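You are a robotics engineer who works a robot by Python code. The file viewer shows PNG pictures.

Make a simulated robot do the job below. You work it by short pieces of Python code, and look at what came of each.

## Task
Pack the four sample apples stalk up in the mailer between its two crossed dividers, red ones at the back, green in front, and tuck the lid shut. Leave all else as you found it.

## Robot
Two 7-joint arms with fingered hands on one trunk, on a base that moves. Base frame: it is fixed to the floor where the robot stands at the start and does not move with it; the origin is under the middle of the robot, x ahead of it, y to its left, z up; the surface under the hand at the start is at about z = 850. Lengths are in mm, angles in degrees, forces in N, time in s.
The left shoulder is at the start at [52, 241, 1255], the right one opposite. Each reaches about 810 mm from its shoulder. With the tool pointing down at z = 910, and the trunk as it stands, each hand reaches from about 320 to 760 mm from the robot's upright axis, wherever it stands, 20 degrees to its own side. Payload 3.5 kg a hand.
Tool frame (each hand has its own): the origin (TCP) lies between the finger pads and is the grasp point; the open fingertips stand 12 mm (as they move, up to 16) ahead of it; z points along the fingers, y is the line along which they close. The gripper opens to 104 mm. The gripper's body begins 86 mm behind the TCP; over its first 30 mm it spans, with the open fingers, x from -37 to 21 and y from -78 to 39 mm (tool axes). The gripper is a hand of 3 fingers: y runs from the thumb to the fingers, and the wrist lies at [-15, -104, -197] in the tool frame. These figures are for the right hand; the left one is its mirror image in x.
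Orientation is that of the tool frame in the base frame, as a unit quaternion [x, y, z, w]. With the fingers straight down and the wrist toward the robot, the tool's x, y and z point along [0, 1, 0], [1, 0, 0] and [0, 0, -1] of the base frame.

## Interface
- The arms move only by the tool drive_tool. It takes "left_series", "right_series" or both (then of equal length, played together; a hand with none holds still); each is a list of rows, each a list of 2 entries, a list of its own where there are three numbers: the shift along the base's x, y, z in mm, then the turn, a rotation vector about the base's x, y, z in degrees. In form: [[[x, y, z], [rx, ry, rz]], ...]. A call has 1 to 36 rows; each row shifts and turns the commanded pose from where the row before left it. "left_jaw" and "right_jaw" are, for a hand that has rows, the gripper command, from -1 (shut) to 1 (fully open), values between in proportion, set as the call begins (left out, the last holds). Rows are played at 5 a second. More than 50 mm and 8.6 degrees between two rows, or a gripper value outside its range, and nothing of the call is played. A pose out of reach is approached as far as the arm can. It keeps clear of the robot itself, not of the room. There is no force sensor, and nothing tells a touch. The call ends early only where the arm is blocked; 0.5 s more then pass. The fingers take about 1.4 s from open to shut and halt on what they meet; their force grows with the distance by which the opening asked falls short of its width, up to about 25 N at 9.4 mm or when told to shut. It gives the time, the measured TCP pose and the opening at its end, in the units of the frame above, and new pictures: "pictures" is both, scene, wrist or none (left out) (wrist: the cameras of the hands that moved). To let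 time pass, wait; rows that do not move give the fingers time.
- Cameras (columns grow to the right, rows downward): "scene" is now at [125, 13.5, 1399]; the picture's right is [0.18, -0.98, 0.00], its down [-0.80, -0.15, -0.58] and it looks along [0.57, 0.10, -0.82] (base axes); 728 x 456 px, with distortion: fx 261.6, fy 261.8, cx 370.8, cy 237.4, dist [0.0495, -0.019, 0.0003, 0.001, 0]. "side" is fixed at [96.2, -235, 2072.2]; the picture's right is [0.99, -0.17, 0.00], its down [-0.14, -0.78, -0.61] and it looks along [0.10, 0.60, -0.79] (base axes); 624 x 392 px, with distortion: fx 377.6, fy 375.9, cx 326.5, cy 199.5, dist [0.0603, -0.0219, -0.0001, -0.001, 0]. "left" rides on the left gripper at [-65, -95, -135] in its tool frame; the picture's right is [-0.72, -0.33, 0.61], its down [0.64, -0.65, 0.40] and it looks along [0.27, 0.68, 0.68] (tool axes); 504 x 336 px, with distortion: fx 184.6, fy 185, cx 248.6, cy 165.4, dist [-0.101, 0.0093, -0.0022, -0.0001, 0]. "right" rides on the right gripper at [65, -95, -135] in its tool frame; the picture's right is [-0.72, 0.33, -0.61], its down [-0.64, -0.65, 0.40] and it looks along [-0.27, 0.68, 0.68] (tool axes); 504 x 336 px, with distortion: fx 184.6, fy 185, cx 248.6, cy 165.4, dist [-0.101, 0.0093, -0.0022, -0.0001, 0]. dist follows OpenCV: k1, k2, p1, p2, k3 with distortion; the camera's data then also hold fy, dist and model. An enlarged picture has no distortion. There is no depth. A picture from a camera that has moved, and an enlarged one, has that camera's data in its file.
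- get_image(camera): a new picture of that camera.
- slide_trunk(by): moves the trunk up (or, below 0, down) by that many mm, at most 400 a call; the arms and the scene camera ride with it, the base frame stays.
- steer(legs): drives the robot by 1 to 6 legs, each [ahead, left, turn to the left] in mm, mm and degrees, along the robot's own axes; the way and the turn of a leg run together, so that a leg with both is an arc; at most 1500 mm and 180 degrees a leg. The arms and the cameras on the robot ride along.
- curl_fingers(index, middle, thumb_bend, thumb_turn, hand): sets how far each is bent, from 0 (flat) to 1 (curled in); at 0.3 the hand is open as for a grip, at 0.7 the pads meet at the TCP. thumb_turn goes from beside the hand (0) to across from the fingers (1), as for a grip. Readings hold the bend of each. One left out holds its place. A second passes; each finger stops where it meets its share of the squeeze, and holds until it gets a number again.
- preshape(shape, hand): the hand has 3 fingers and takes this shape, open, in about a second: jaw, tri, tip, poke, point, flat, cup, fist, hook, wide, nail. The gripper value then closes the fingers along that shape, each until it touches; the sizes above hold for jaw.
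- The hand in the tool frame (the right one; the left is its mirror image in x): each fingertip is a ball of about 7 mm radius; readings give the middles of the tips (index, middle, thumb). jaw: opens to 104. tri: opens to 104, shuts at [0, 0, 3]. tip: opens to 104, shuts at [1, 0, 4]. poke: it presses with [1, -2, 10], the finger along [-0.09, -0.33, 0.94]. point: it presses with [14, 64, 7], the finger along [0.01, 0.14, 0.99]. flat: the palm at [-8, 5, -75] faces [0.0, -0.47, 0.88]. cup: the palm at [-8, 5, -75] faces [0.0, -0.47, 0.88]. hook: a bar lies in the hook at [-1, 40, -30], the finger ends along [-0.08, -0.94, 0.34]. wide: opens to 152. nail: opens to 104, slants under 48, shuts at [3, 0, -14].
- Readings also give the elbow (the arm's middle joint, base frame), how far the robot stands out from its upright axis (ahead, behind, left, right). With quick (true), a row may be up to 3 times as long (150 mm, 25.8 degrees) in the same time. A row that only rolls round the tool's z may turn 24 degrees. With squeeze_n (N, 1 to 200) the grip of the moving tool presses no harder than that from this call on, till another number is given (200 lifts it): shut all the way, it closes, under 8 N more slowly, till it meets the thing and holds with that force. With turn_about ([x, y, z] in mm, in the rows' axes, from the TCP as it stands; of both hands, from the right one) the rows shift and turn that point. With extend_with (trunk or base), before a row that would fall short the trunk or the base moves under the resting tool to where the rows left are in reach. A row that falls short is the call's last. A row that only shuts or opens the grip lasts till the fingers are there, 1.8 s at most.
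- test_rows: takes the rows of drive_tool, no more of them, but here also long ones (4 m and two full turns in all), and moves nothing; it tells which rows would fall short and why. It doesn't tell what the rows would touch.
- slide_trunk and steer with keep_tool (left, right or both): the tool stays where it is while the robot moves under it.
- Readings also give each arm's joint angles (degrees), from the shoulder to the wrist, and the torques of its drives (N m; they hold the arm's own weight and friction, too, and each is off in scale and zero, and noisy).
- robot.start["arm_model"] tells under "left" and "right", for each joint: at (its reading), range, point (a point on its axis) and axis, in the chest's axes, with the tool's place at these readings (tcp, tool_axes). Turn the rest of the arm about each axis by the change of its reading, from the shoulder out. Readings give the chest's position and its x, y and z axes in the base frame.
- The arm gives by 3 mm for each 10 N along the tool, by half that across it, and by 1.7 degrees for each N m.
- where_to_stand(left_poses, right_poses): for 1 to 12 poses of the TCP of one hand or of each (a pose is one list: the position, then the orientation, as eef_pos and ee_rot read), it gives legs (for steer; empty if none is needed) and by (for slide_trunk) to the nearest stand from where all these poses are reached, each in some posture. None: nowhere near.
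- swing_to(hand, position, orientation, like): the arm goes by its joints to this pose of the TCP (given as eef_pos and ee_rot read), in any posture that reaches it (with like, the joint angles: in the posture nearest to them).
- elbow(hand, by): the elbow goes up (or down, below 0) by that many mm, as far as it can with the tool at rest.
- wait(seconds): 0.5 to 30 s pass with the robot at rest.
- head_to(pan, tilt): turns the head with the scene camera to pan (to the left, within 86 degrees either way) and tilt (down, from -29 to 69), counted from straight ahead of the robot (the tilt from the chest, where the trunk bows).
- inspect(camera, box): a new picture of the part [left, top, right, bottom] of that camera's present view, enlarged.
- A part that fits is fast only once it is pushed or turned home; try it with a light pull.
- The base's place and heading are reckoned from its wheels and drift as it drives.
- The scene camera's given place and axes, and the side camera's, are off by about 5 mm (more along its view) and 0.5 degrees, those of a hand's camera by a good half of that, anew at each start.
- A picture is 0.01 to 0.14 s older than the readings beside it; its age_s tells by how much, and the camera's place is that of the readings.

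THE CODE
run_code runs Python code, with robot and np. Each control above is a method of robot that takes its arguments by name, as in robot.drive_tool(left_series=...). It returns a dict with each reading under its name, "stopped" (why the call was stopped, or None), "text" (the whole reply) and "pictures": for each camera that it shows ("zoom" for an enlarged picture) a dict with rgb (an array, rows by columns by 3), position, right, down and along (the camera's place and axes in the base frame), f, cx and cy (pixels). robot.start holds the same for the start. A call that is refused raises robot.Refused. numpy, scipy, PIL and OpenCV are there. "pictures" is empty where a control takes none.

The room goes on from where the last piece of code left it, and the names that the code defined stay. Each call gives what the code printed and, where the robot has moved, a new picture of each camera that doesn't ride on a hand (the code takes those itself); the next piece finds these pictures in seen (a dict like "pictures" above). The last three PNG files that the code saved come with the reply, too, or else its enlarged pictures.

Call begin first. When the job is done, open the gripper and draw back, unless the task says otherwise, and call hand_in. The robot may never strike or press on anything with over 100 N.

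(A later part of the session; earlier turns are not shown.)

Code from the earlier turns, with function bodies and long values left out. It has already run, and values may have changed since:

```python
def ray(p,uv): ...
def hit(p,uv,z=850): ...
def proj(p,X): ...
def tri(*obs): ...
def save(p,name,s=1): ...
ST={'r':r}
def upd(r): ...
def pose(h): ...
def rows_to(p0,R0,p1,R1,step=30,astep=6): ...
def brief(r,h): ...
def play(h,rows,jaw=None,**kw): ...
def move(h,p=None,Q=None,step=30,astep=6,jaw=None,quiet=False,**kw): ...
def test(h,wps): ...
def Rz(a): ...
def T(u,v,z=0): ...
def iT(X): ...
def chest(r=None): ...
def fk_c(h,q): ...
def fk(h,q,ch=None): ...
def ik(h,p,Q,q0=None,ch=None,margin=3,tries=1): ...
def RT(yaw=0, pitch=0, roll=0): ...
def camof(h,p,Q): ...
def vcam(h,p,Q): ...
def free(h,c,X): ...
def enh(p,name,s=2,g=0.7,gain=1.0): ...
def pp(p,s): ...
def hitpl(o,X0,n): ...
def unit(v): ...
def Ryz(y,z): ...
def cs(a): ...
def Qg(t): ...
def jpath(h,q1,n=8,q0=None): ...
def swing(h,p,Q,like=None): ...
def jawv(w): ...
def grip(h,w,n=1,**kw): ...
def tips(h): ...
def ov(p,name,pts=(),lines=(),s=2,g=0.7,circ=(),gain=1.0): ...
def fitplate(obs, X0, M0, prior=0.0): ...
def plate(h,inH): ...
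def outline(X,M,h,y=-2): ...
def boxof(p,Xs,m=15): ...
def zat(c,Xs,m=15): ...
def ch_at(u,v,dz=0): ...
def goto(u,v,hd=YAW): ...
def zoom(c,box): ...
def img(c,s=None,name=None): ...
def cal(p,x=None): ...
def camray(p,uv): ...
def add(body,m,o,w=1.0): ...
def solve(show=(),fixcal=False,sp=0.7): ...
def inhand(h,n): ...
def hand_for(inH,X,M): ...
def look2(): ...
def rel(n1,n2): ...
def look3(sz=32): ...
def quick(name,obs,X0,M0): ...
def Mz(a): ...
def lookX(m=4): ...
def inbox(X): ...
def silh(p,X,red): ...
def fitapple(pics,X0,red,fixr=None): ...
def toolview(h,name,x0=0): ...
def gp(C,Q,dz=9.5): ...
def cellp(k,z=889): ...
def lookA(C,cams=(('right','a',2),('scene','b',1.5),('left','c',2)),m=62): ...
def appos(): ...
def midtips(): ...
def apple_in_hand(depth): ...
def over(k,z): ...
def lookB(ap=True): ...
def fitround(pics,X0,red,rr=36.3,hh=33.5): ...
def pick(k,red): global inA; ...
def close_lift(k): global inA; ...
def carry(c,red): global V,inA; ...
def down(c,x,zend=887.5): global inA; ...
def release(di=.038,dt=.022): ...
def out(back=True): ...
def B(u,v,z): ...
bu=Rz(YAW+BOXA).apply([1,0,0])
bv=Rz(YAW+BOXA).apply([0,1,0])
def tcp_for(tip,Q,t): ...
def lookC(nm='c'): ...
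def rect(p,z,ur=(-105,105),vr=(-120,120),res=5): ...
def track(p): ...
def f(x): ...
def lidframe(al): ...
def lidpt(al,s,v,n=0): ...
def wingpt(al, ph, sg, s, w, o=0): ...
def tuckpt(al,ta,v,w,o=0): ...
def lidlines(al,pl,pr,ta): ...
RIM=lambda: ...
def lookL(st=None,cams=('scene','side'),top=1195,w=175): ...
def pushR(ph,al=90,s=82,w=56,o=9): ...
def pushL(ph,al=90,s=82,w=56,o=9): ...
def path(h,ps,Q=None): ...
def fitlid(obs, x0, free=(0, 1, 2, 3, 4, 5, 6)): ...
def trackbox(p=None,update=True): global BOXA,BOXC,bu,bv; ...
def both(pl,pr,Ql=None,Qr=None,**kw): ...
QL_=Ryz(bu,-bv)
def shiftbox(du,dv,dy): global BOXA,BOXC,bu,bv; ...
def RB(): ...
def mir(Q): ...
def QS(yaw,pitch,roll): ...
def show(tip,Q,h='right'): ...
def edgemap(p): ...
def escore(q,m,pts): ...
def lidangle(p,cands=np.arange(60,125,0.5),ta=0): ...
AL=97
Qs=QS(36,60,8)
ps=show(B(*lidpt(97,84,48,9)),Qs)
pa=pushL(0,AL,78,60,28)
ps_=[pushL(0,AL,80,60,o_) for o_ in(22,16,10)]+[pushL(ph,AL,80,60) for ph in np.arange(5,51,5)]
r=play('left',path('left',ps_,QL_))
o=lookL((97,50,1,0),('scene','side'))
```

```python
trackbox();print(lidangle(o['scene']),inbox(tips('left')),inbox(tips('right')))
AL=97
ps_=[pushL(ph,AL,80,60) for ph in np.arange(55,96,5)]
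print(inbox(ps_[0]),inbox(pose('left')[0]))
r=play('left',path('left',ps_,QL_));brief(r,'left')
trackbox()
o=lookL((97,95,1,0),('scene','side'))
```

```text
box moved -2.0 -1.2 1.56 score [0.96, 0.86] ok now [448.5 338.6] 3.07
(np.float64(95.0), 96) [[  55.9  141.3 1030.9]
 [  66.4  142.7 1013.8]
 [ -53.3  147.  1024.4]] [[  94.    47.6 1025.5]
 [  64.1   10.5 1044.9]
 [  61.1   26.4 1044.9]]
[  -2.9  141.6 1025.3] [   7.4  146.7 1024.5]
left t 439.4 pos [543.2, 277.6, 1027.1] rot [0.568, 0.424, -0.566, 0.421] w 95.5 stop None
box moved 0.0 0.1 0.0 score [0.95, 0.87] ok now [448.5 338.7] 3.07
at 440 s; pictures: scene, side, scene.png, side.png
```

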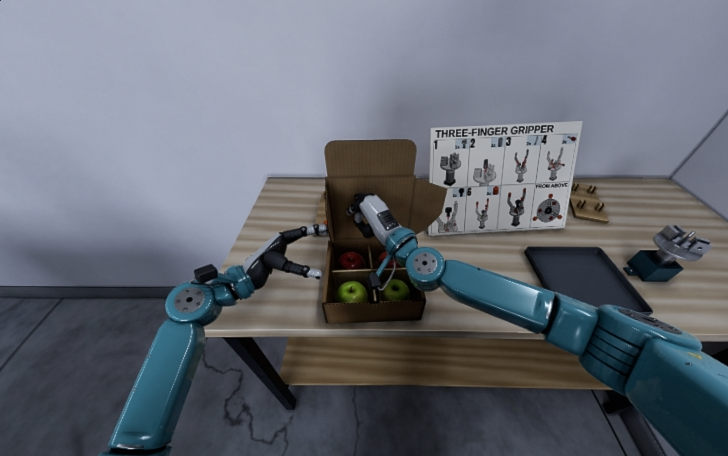

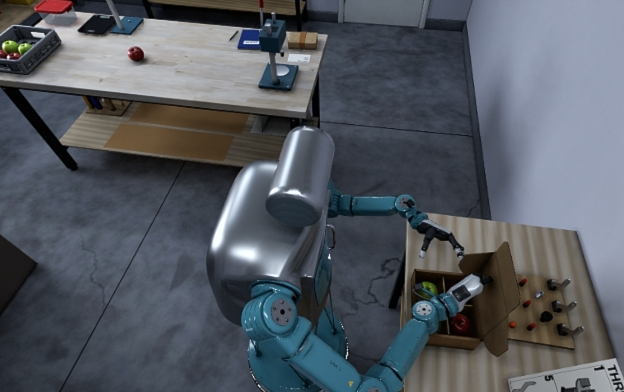

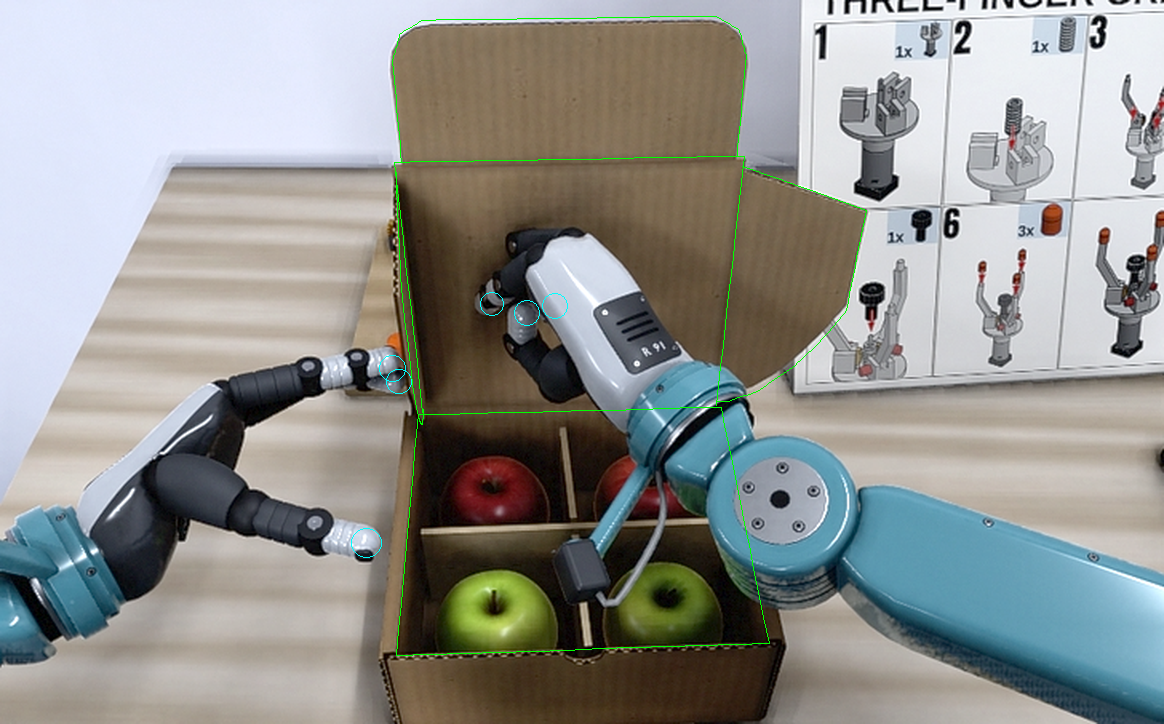

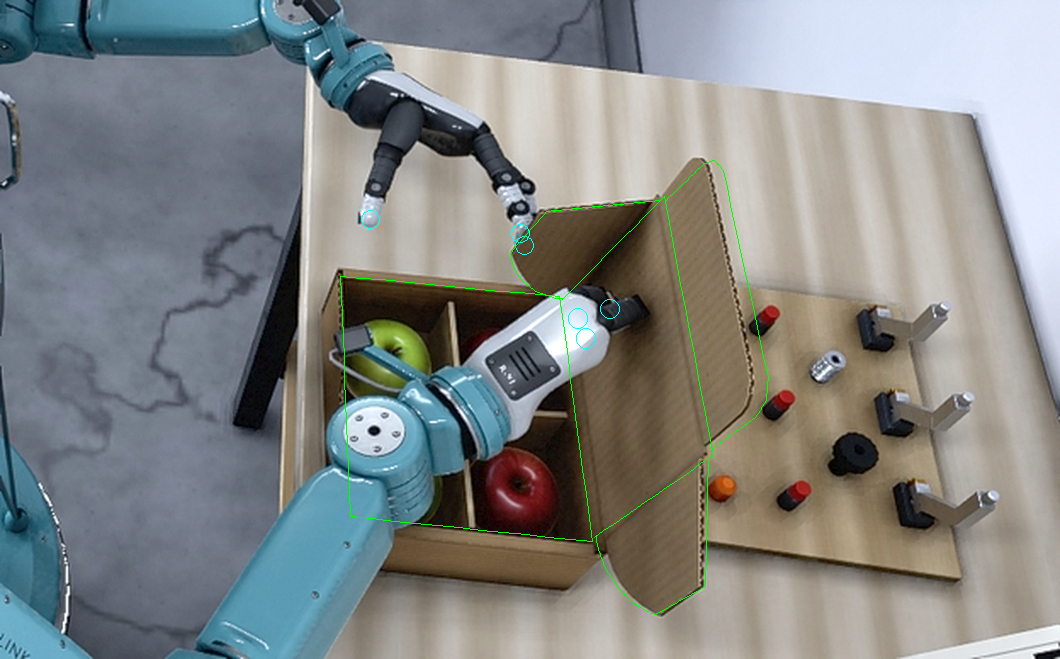

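```python
WOUT=[(11,26),(28,45),(49,61),(73,74),(141,74),(169,0)]
def wingpts(al,ph,sg):
    P=np.array(WOUT,float);out=[]
    for a,b in zip(P[:-1],P[1:]):
        n=max(2,int(np.linalg.norm(b-a)/4))
        out+=[wingpt(al,ph,sg,*(a+(b-a)*t)) for t in np.linspace(0,1,n,endpoint=False)]
    return out
def wingangle(p,al,sg,cands=np.arange(20,130,1.0)):
    q=cal(p);m=edgemap(p);sc=np.array([escore(q,m,wingpts(al,ph,sg)) for ph in cands])
    return float(cands[sc.argmax()]),round(float(sc.max()))
ps_=[pushL(ph,AL,80,60,9+k) for ph,k in((90,1),(85,2),(80,3),(72,5),(64,8),(55,12),(50,25))]
r=play('left',path('left',ps_,QL_));brief(r,'left')
o=lookL(None,('scene','side'))
al=lidangle(o['scene'])[0];print(al,wingangle(o['scene'],al,1),wingangle(o['side'],al,1))
```

```text
left t 441.6 pos [598.6, 326.2, 1025.0] rot [-0.565, -0.419, 0.572, -0.422] w 97.9 stop None
96.0 (59.0, 70) (51.0, 76)
at 443 s; pictures: scene, side, scene.png, side.png
```

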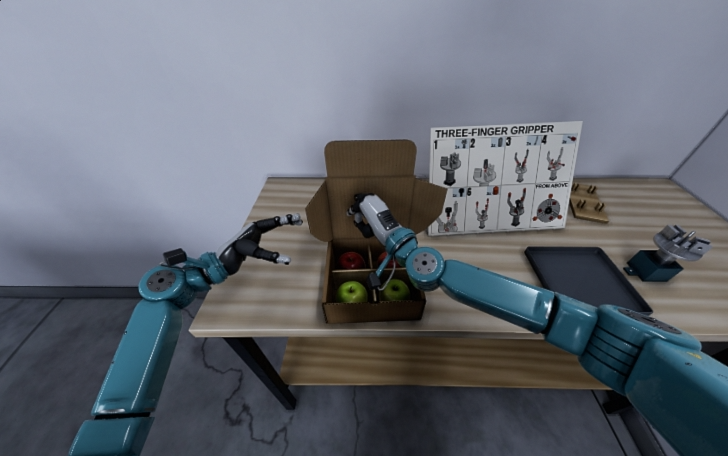

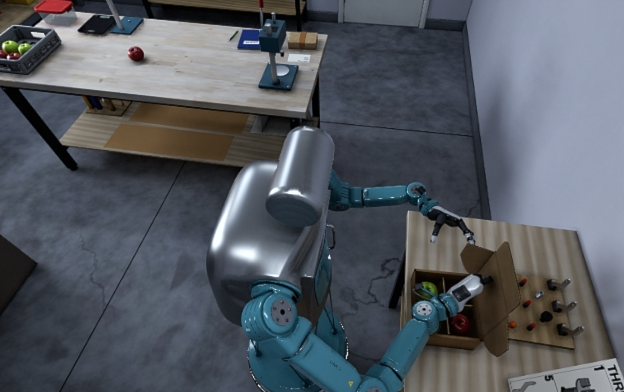

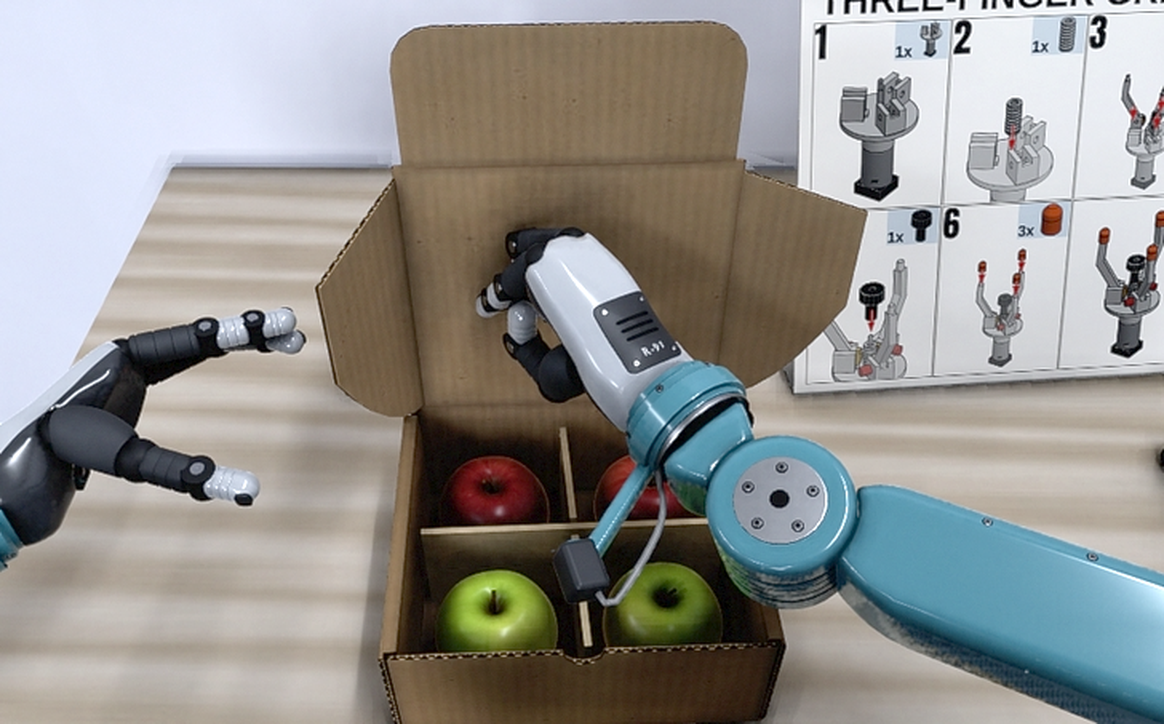

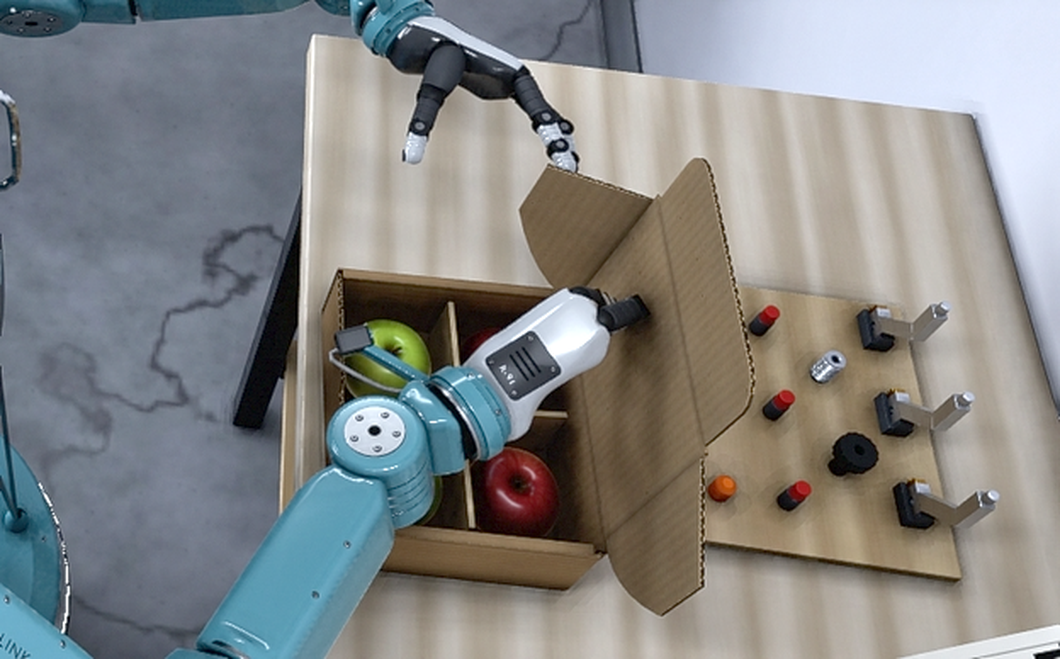

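```python
AL=96
ps_=[pushL(56,AL,84,60,18),pushL(58,AL,84,60,10)]+[pushL(ph,AL,84,60) for ph in np.arange(64,127,6)]+[pushL(127,AL,84,60)]
r=play('left',path('left',ps_,QL_));brief(r,'left');print(inbox(tips('left')))
trackbox()
o=lookL((96,127,1,0),('scene','side'))
al=lidangle(o['scene'])[0];print(al,wingangle(o['scene'],al,1,np.arange(90,150)),wingangle(o['side'],al,1,np.arange(90,150)))
```

```text
left t 448.7 pos [541.2, 241.7, 1027.5] rot [0.568, 0.424, -0.565, 0.421] w 98.1 stop None
[[  45.    65.  1033. ]
 [  44.8   63.9 1016.8]
 [ -74.    68.2 1027.5]]
box moved 0.0 -0.1 0.0 score [0.94, 0.86] ok now [448.5 338.6] 3.07
95.5 (93.0, 60) (123.0, 80)
at 449 s; pictures: scene, side, scene.png, side.png
```

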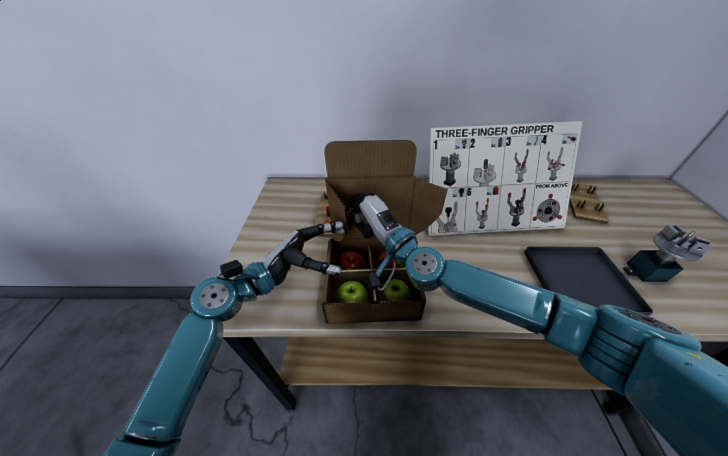

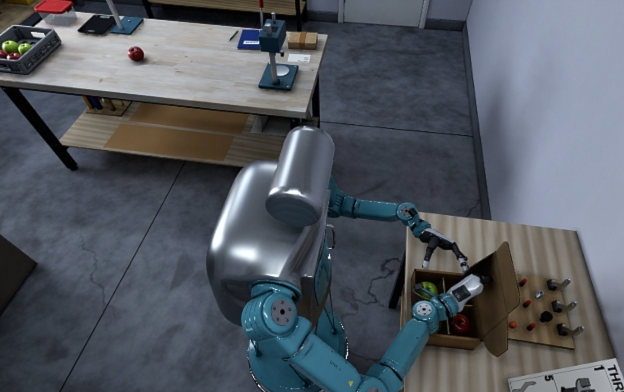

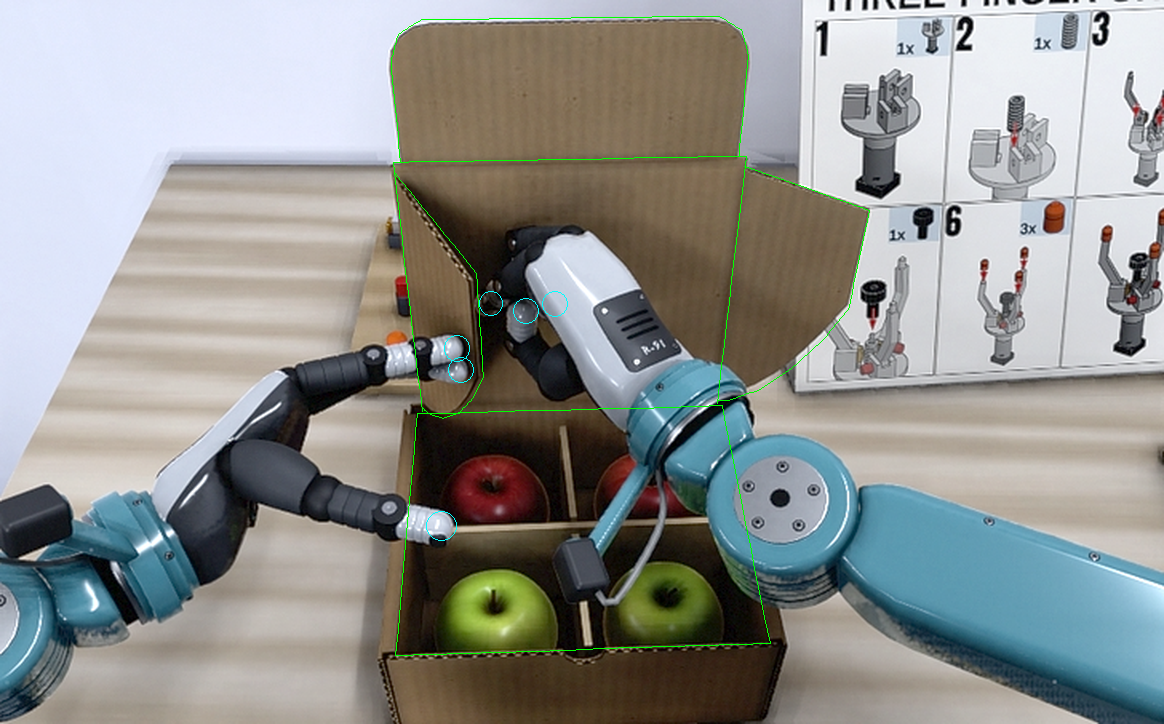

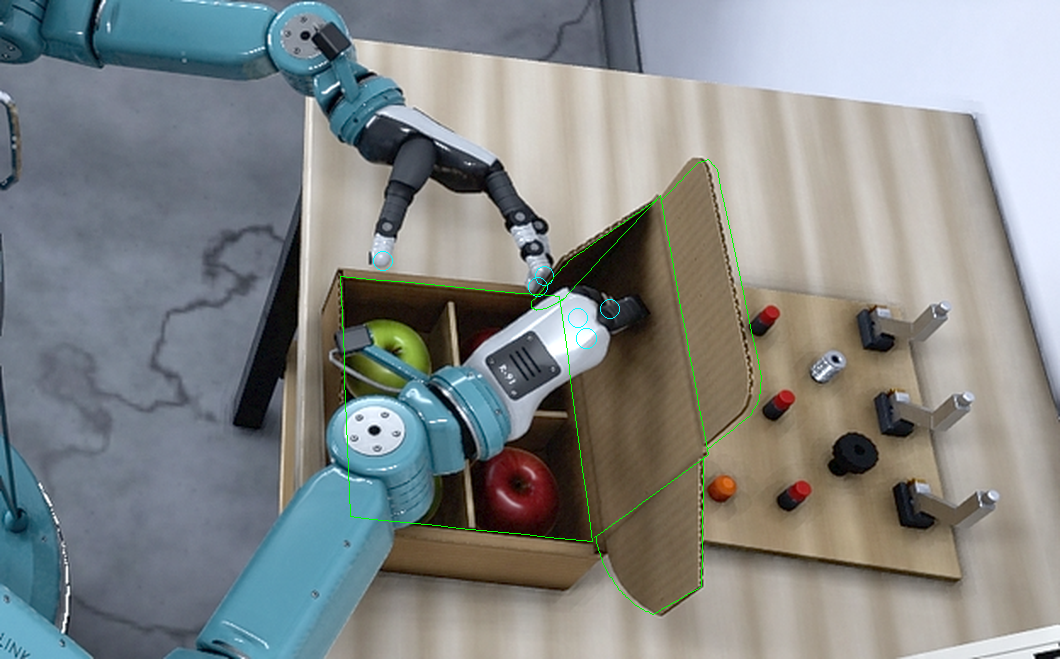

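```python
ps_=[pushL(ph,AL,84,60,9+k) for ph,k in((120,0),(112,0),(104,0),(96,1),(88,2),(80,4),(72,10),(68,25))]
r=play('left',path('left',ps_,QL_));brief(r,'left')
o=lookL(None,('scene','side'))
al=lidangle(o['scene'])[0];print(al,wingangle(o['scene'],al,1),wingangle(o['side'],al,1))
```

```text
left t 450.8 pos [575.4, 321.6, 1029.6] rot [0.569, 0.422, -0.566, 0.421] w 97.7 stop None
97.0 (80.0, 77) (82.0, 71)
at 453 s; pictures: scene, side, scene.png, side.png
```

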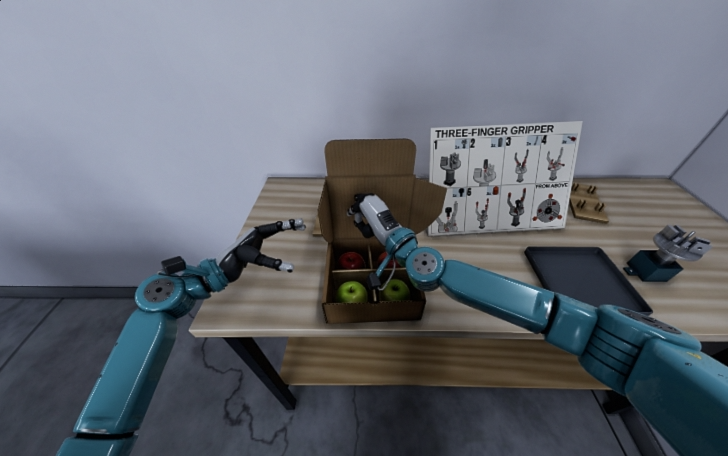

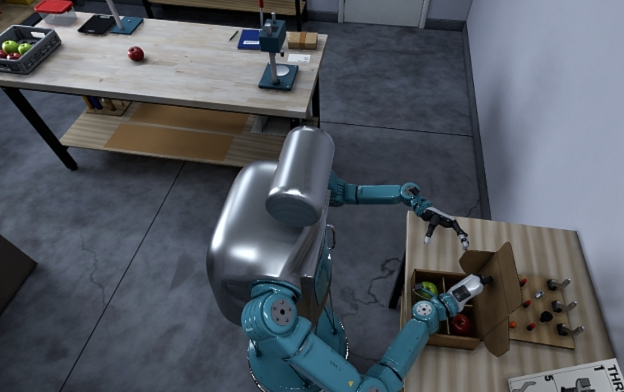

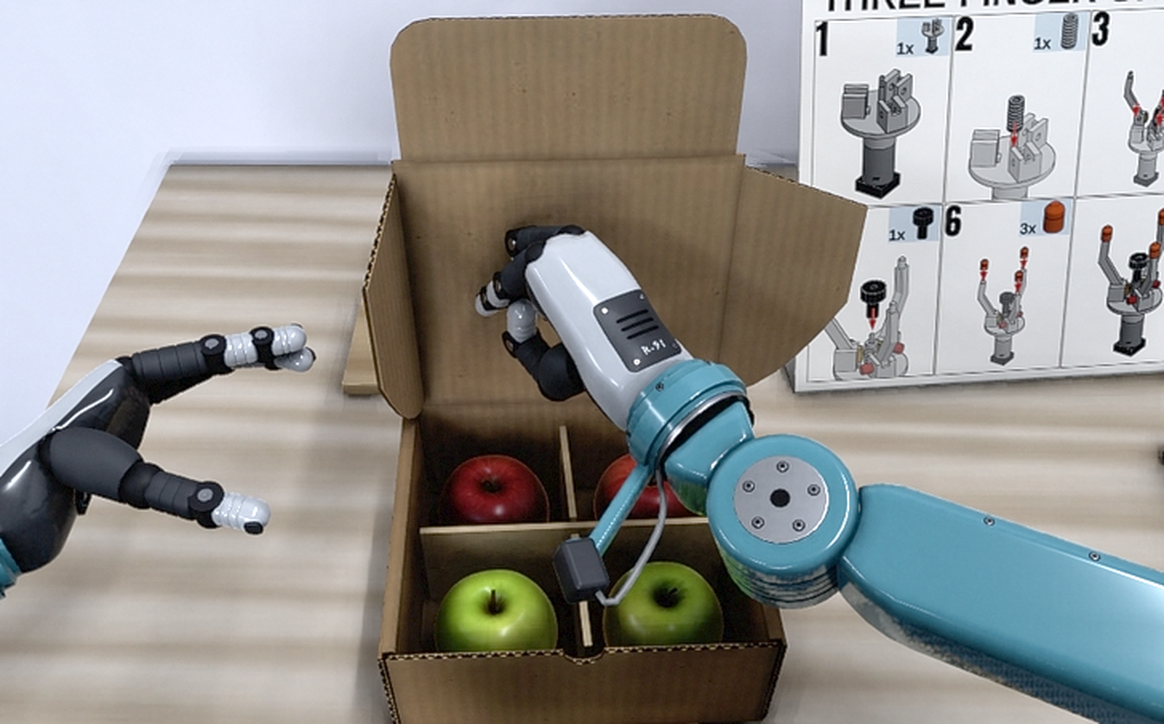

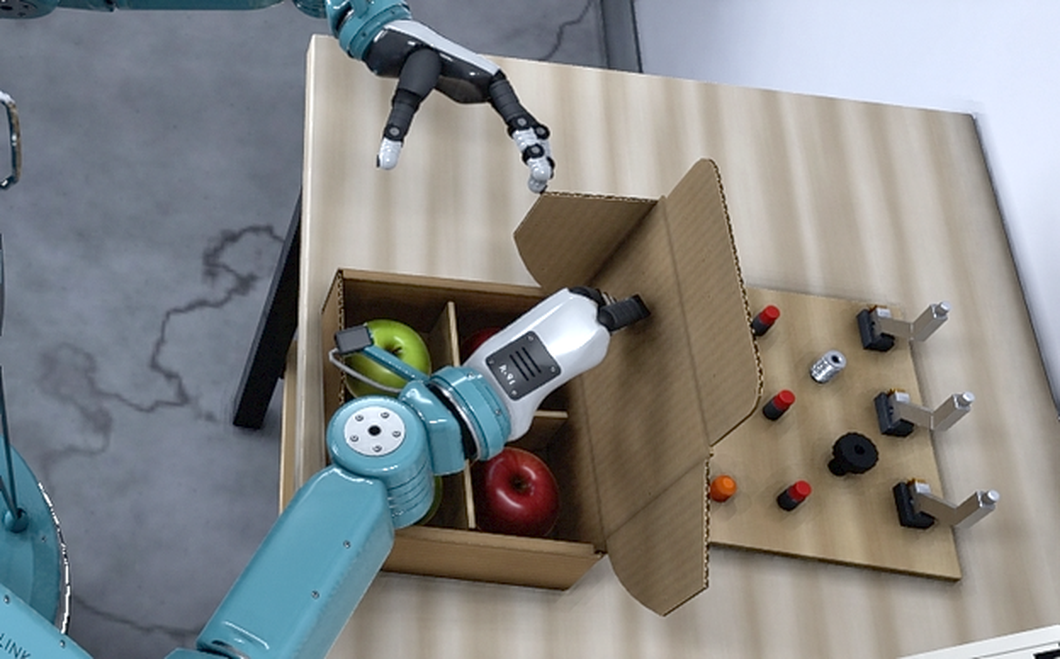

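```python
move('right',pose('right')[0]-40*bu-20*bv,Qs,step=20)
move('right',B(0,-130,1050),Qs)
AL=96.5
ps_=[pushL(78,AL,84,60,20),pushL(80,AL,84,60,10)]+[pushL(ph,AL,84,60) for ph in np.arange(88,137,6)]+[pushL(138,AL,84,60)]
r=play('left',path('left',ps_,QL_));brief(r,'left');print(inbox(tips('left')))
o=lookL((97,135,1,0),('scene','side'))
al=lidangle(o['scene'])[0];print(al,wingangle(o['scene'],al,1,np.arange(110,150)),wingangle(o['side'],al,1,np.arange(110,150)))
import shutil;shutil.copy('scene.png','held.png')
ps_=[pushL(ph,AL,84,60,9+k) for ph,k in((130,0),(122,0),(114,0),(106,0),(98,1),(90,2),(82,6),(76,25))]
r=play('left',path('left',ps_,QL_));brief(r,'left')
trackbox()
o=lookL(None,('scene','side'))
al=lidangle(o['scene'])[0];print(al,wingangle(o['scene'],al,1),wingangle(o['side'],al,1))
```

```text
right t 455.7 pos [594.8, 180.5, 1025.5] rot [0.536, 0.68, 0.439, 0.24] w 0.0 stop None
right t 457.5 pos [498.1, 46.2, 1049.9] rot [0.536, 0.683, 0.433, 0.242] w 0.0 stop None
left t 460.5 pos [546.1, 234.3, 1029.8] rot [-0.566, -0.422, 0.568, -0.423] w 97.3 stop None
[[  51.8   59.4 1035.4]
 [  51.5   58.2 1017.8]
 [ -67.2   62.6 1029.8]]
97.0 (131.0, 40) (130.0, 64)
left t 463.4 pos [567.5, 316.4, 1028.2] rot [-0.566, -0.421, 0.57, -0.422] w 98.2 stop None
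box moved -0.2 -0.2 0.0 score [0.95, 0.96] ok now [448.4 338.4] 3.07
97.0 (91.0, 72) (93.0, 73)
at 463 s; pictures: scene, side, held.png, scene.png, side.png
```

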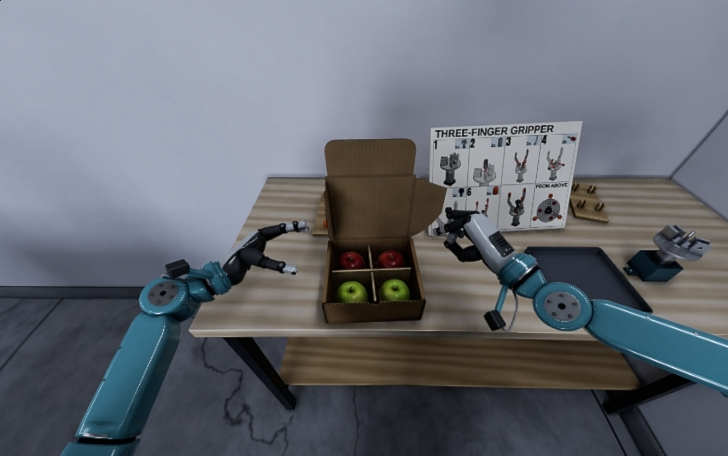

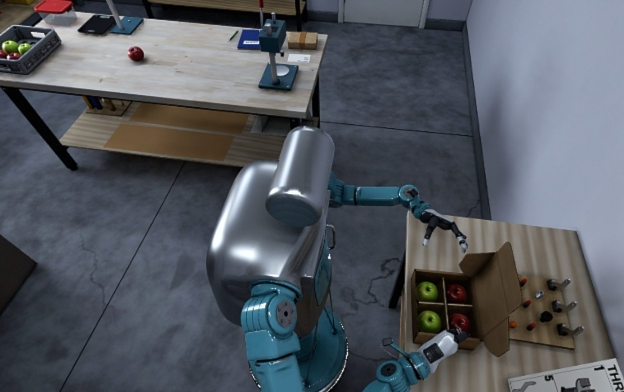

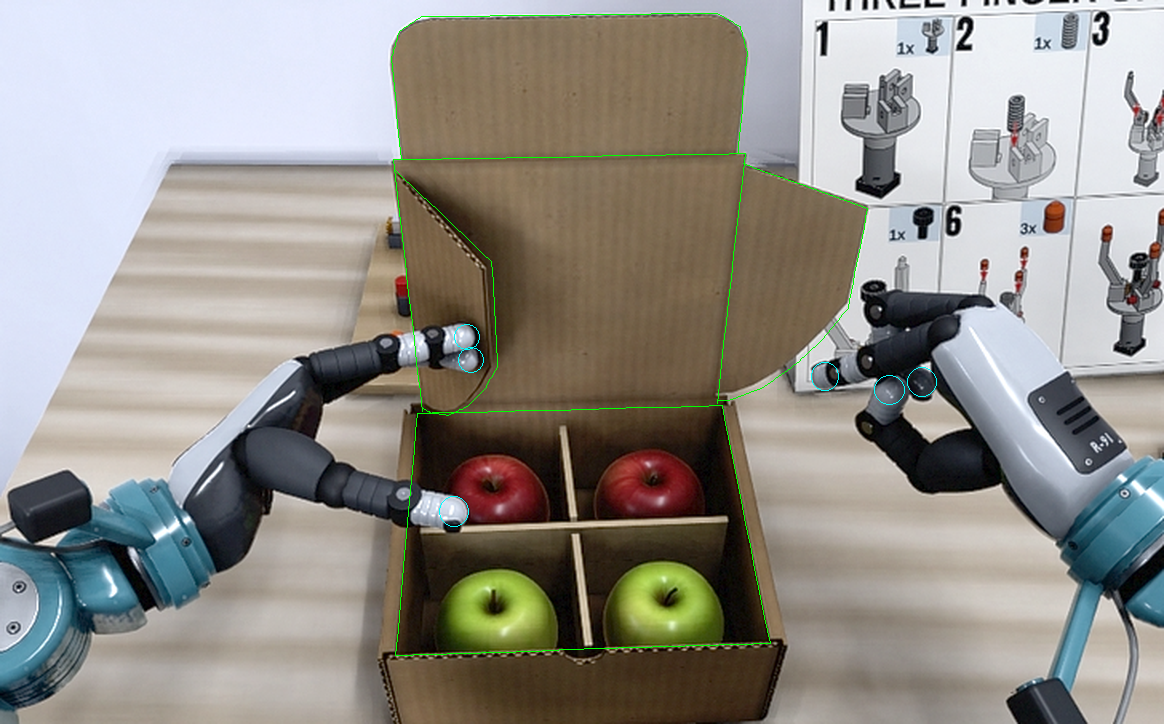

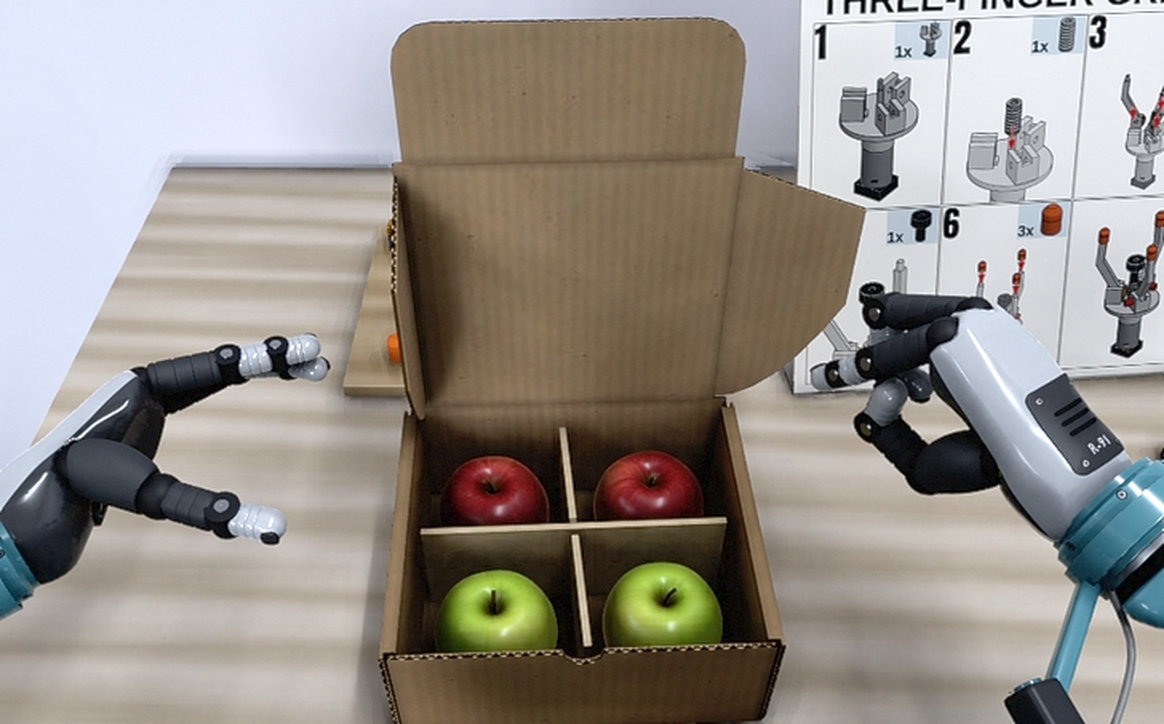

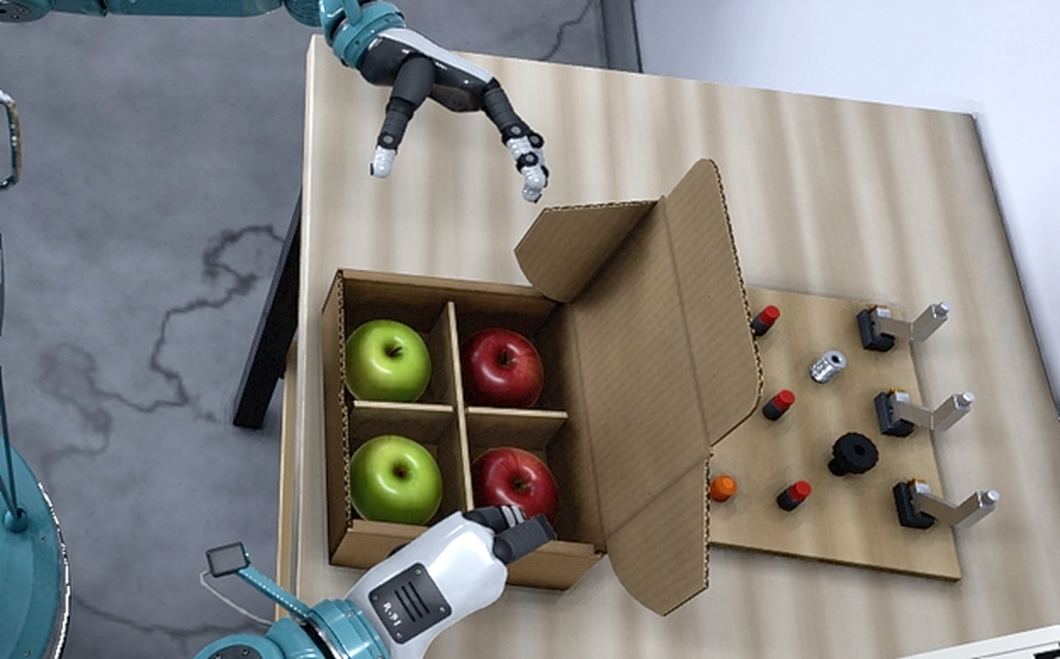

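```python
QR=Ryz(bu,bv);QL_=Ryz(bu,-bv)
move('left',B(-20,190,1040),QL_)
upd(robot.preshape(shape='poke',hand='left'))
Qsl=mir(QS(36,60,8));psl=show(B(*lidpt(97,84,-50,9)),Qsl,'left')
t1=test('left',[(B(-25,110,1045),Qsl),(B(-10,20,1040),Qsl),(psl-35*bu,Qsl),(psl,Qsl)])
pa=pushR(0,97,80,60,28)
t2=test('right',[(B(-20,-230,1040),QR),(pa-70*bv,QR),(pa,QR),(pushR(90,97,84,60),QR),(pushR(135,97,84,60),QR)])
print(ST['r']['left_fingertips'])
```

```text
left t 464.3 pos [569.5, 359.6, 1040.6] rot [0.566, 0.426, -0.564, 0.423] w 98.2 stop None
   [  91.  -50. 1022.] 7
   [  79.  -39. 1043.] 9
   [  73.  -31. 1072.] 13
   [  70.   -9. 1075.] 15
   [  23.   19. 1061.] 35
   [  16.    9. 1033.] 18
   [ -81.   -4. 1020.] 30
   [ -80.   97. 1033.] 50
every row is in reach
left fingertips at the last pose, as now bent (base frame): [[611.0, 96.0, 1026.0], [595.0, 138.0, 1042.0], [582.0, 124.0, 1046.0]]
every row is in reach
right fingertips at the last pose, as now bent (base frame): [[508.0, 117.0, 1032.0], [492.0, 70.0, 1021.0], [494.0, 75.0, 1036.0]]
[[-2.5, 3.4, 4.8], [8.8, -3.2, -41.0], [-10.8, 0.8, -39.8]]
at 466 s; pictures: scene, side
```

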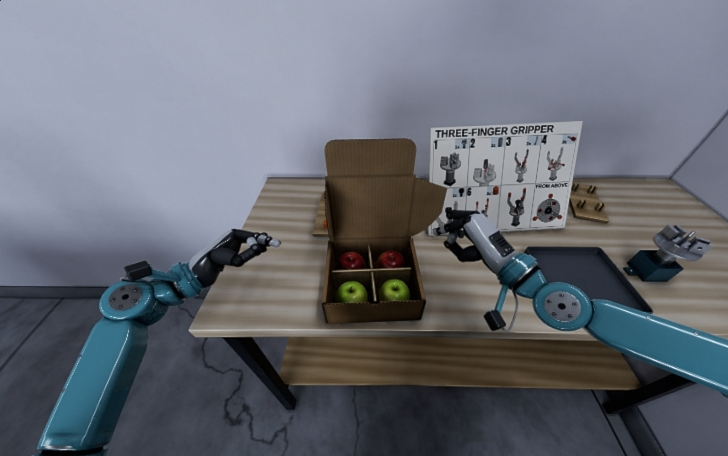

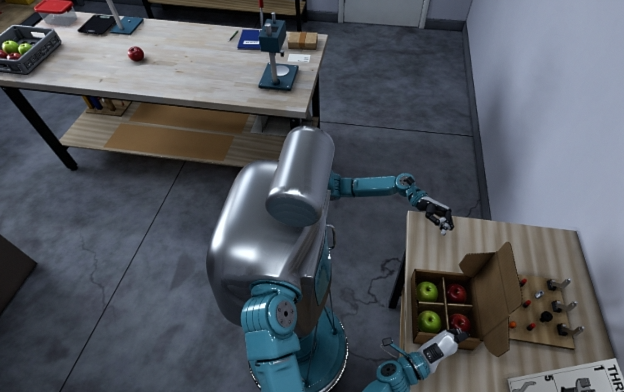

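```python
move('right',B(-20,-230,1040),QR)
upd(robot.preshape(shape='jaw',hand='right'));grip('right',104)
move('left',B(-25,110,1045),Qsl);move('left',B(-10,20,1040),Qsl)
move('left',psl-35*bu,Qsl);move('left',psl-1.5*bu,Qsl,step=8)
move('right',pa-70*bv,QR);move('right',pa,QR,step=15)
print(inbox(tips('right')),inbox(tips('left')))
o=lookL((97,90,1,0),('scene','side','right'))
```

```text
right t 469.3 pos [448.0, -42.2, 1042.6] rot [0.566, 0.423, 0.565, -0.425] w 0.0 stop None
grip right 97.2 [[5.6, 56.0, 4.6], [-11.4, 59.2, 3.9], [1.3, -59.7, 2.2]] [0.31, 0.3, 0.34, 0.97]
left t 474.4 pos [538.1, 283.4, 1045.2] rot [0.809, 0.312, 0.107, 0.486] w 0.0 stop None
left t 475.6 pos [531.3, 194.0, 1039.6] rot [0.807, 0.317, 0.104, 0.488] w 0.0 stop None
left t 476.9 pos [578.1, 112.3, 1024.5] rot [0.807, 0.317, 0.104, 0.488] w 0.0 stop None
left t 478.3 pos [608.2, 102.4, 1024.8] rot [0.809, 0.315, 0.107, 0.484] w 0.0 stop None
right t 479.7 pos [534.4, -67.9, 1016.4] rot [0.564, 0.426, 0.565, -0.427] w 97.2 stop None
right t 481.2 pos [556.8, 0.7, 1014.8] rot [0.565, 0.425, 0.565, -0.425] w 97.2 stop None
[[ 125.  -155.1 1020.7]
 [ 128.  -154.6 1003.4]
 [   9.1 -156.4 1016.1]] [[  90.3  -49.2 1023.1]
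 [  62.   -12.6 1043. ]
 [  57.6  -27.5 1042.6]]
at 484 s; pictures: scene, side, scene.png, side.png, right.png
```

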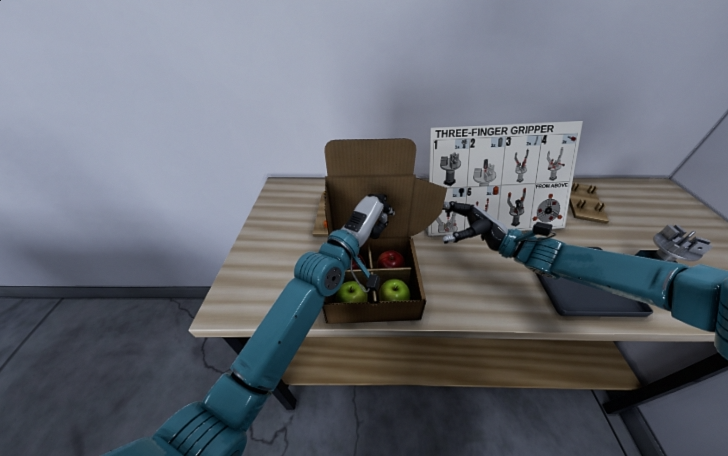

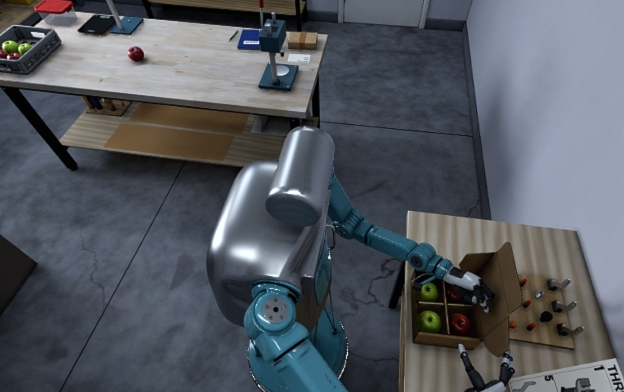

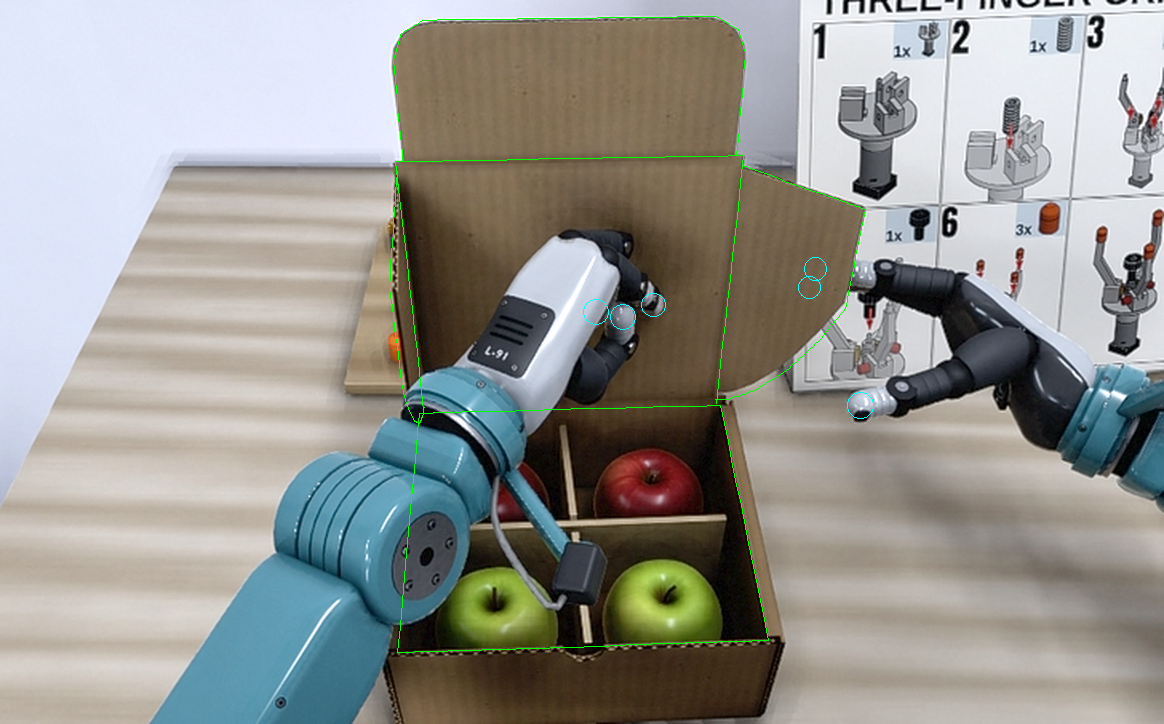

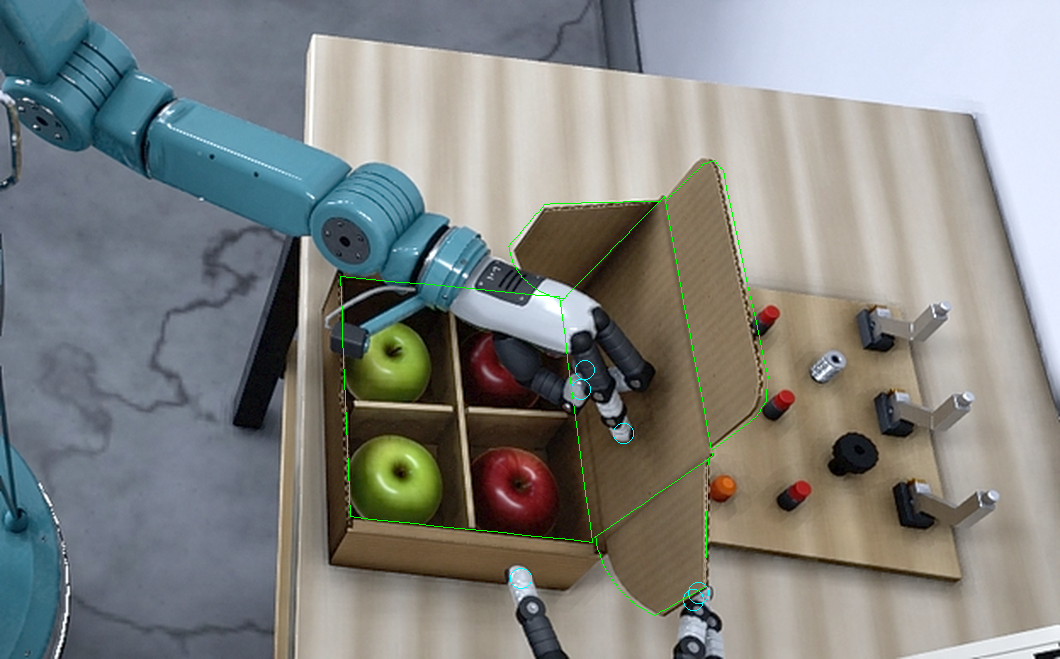

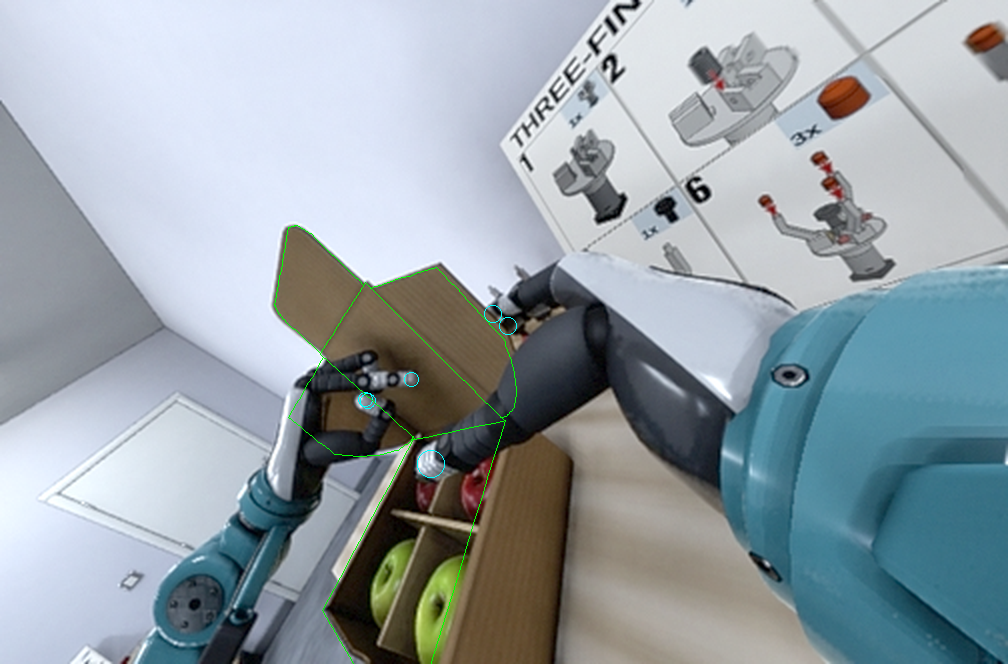

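```python
AL=97
ps_=[pushR(0,AL,84,60,o_) for o_ in(22,16,10)]+[pushR(ph,AL,84,60) for ph in np.arange(5,56,5)]
r=play('right',path('right',ps_,QR));brief(r,'right')
trackbox()
o=lookL((96,90,55,0),('scene','side'));print(lidangle(o['scene']),inbox(tips('right')))
```

```text
right t 489.7 pos [494.5, 36.4, 1030.2] rot [0.567, 0.421, 0.567, -0.424] w 95.7 stop None
box moved 2.4 -7.5 -6.45 score [0.54, 0.96] NOT USED now [448.4 338.4] 3.07
(np.float64(95.5), 80) [[  56.9 -139.1 1035.7]
 [  58.3 -138.1 1018.6]
 [ -60.6 -138.9 1031.7]]
at 493 s; pictures: scene, side, scene.png, side.png
```

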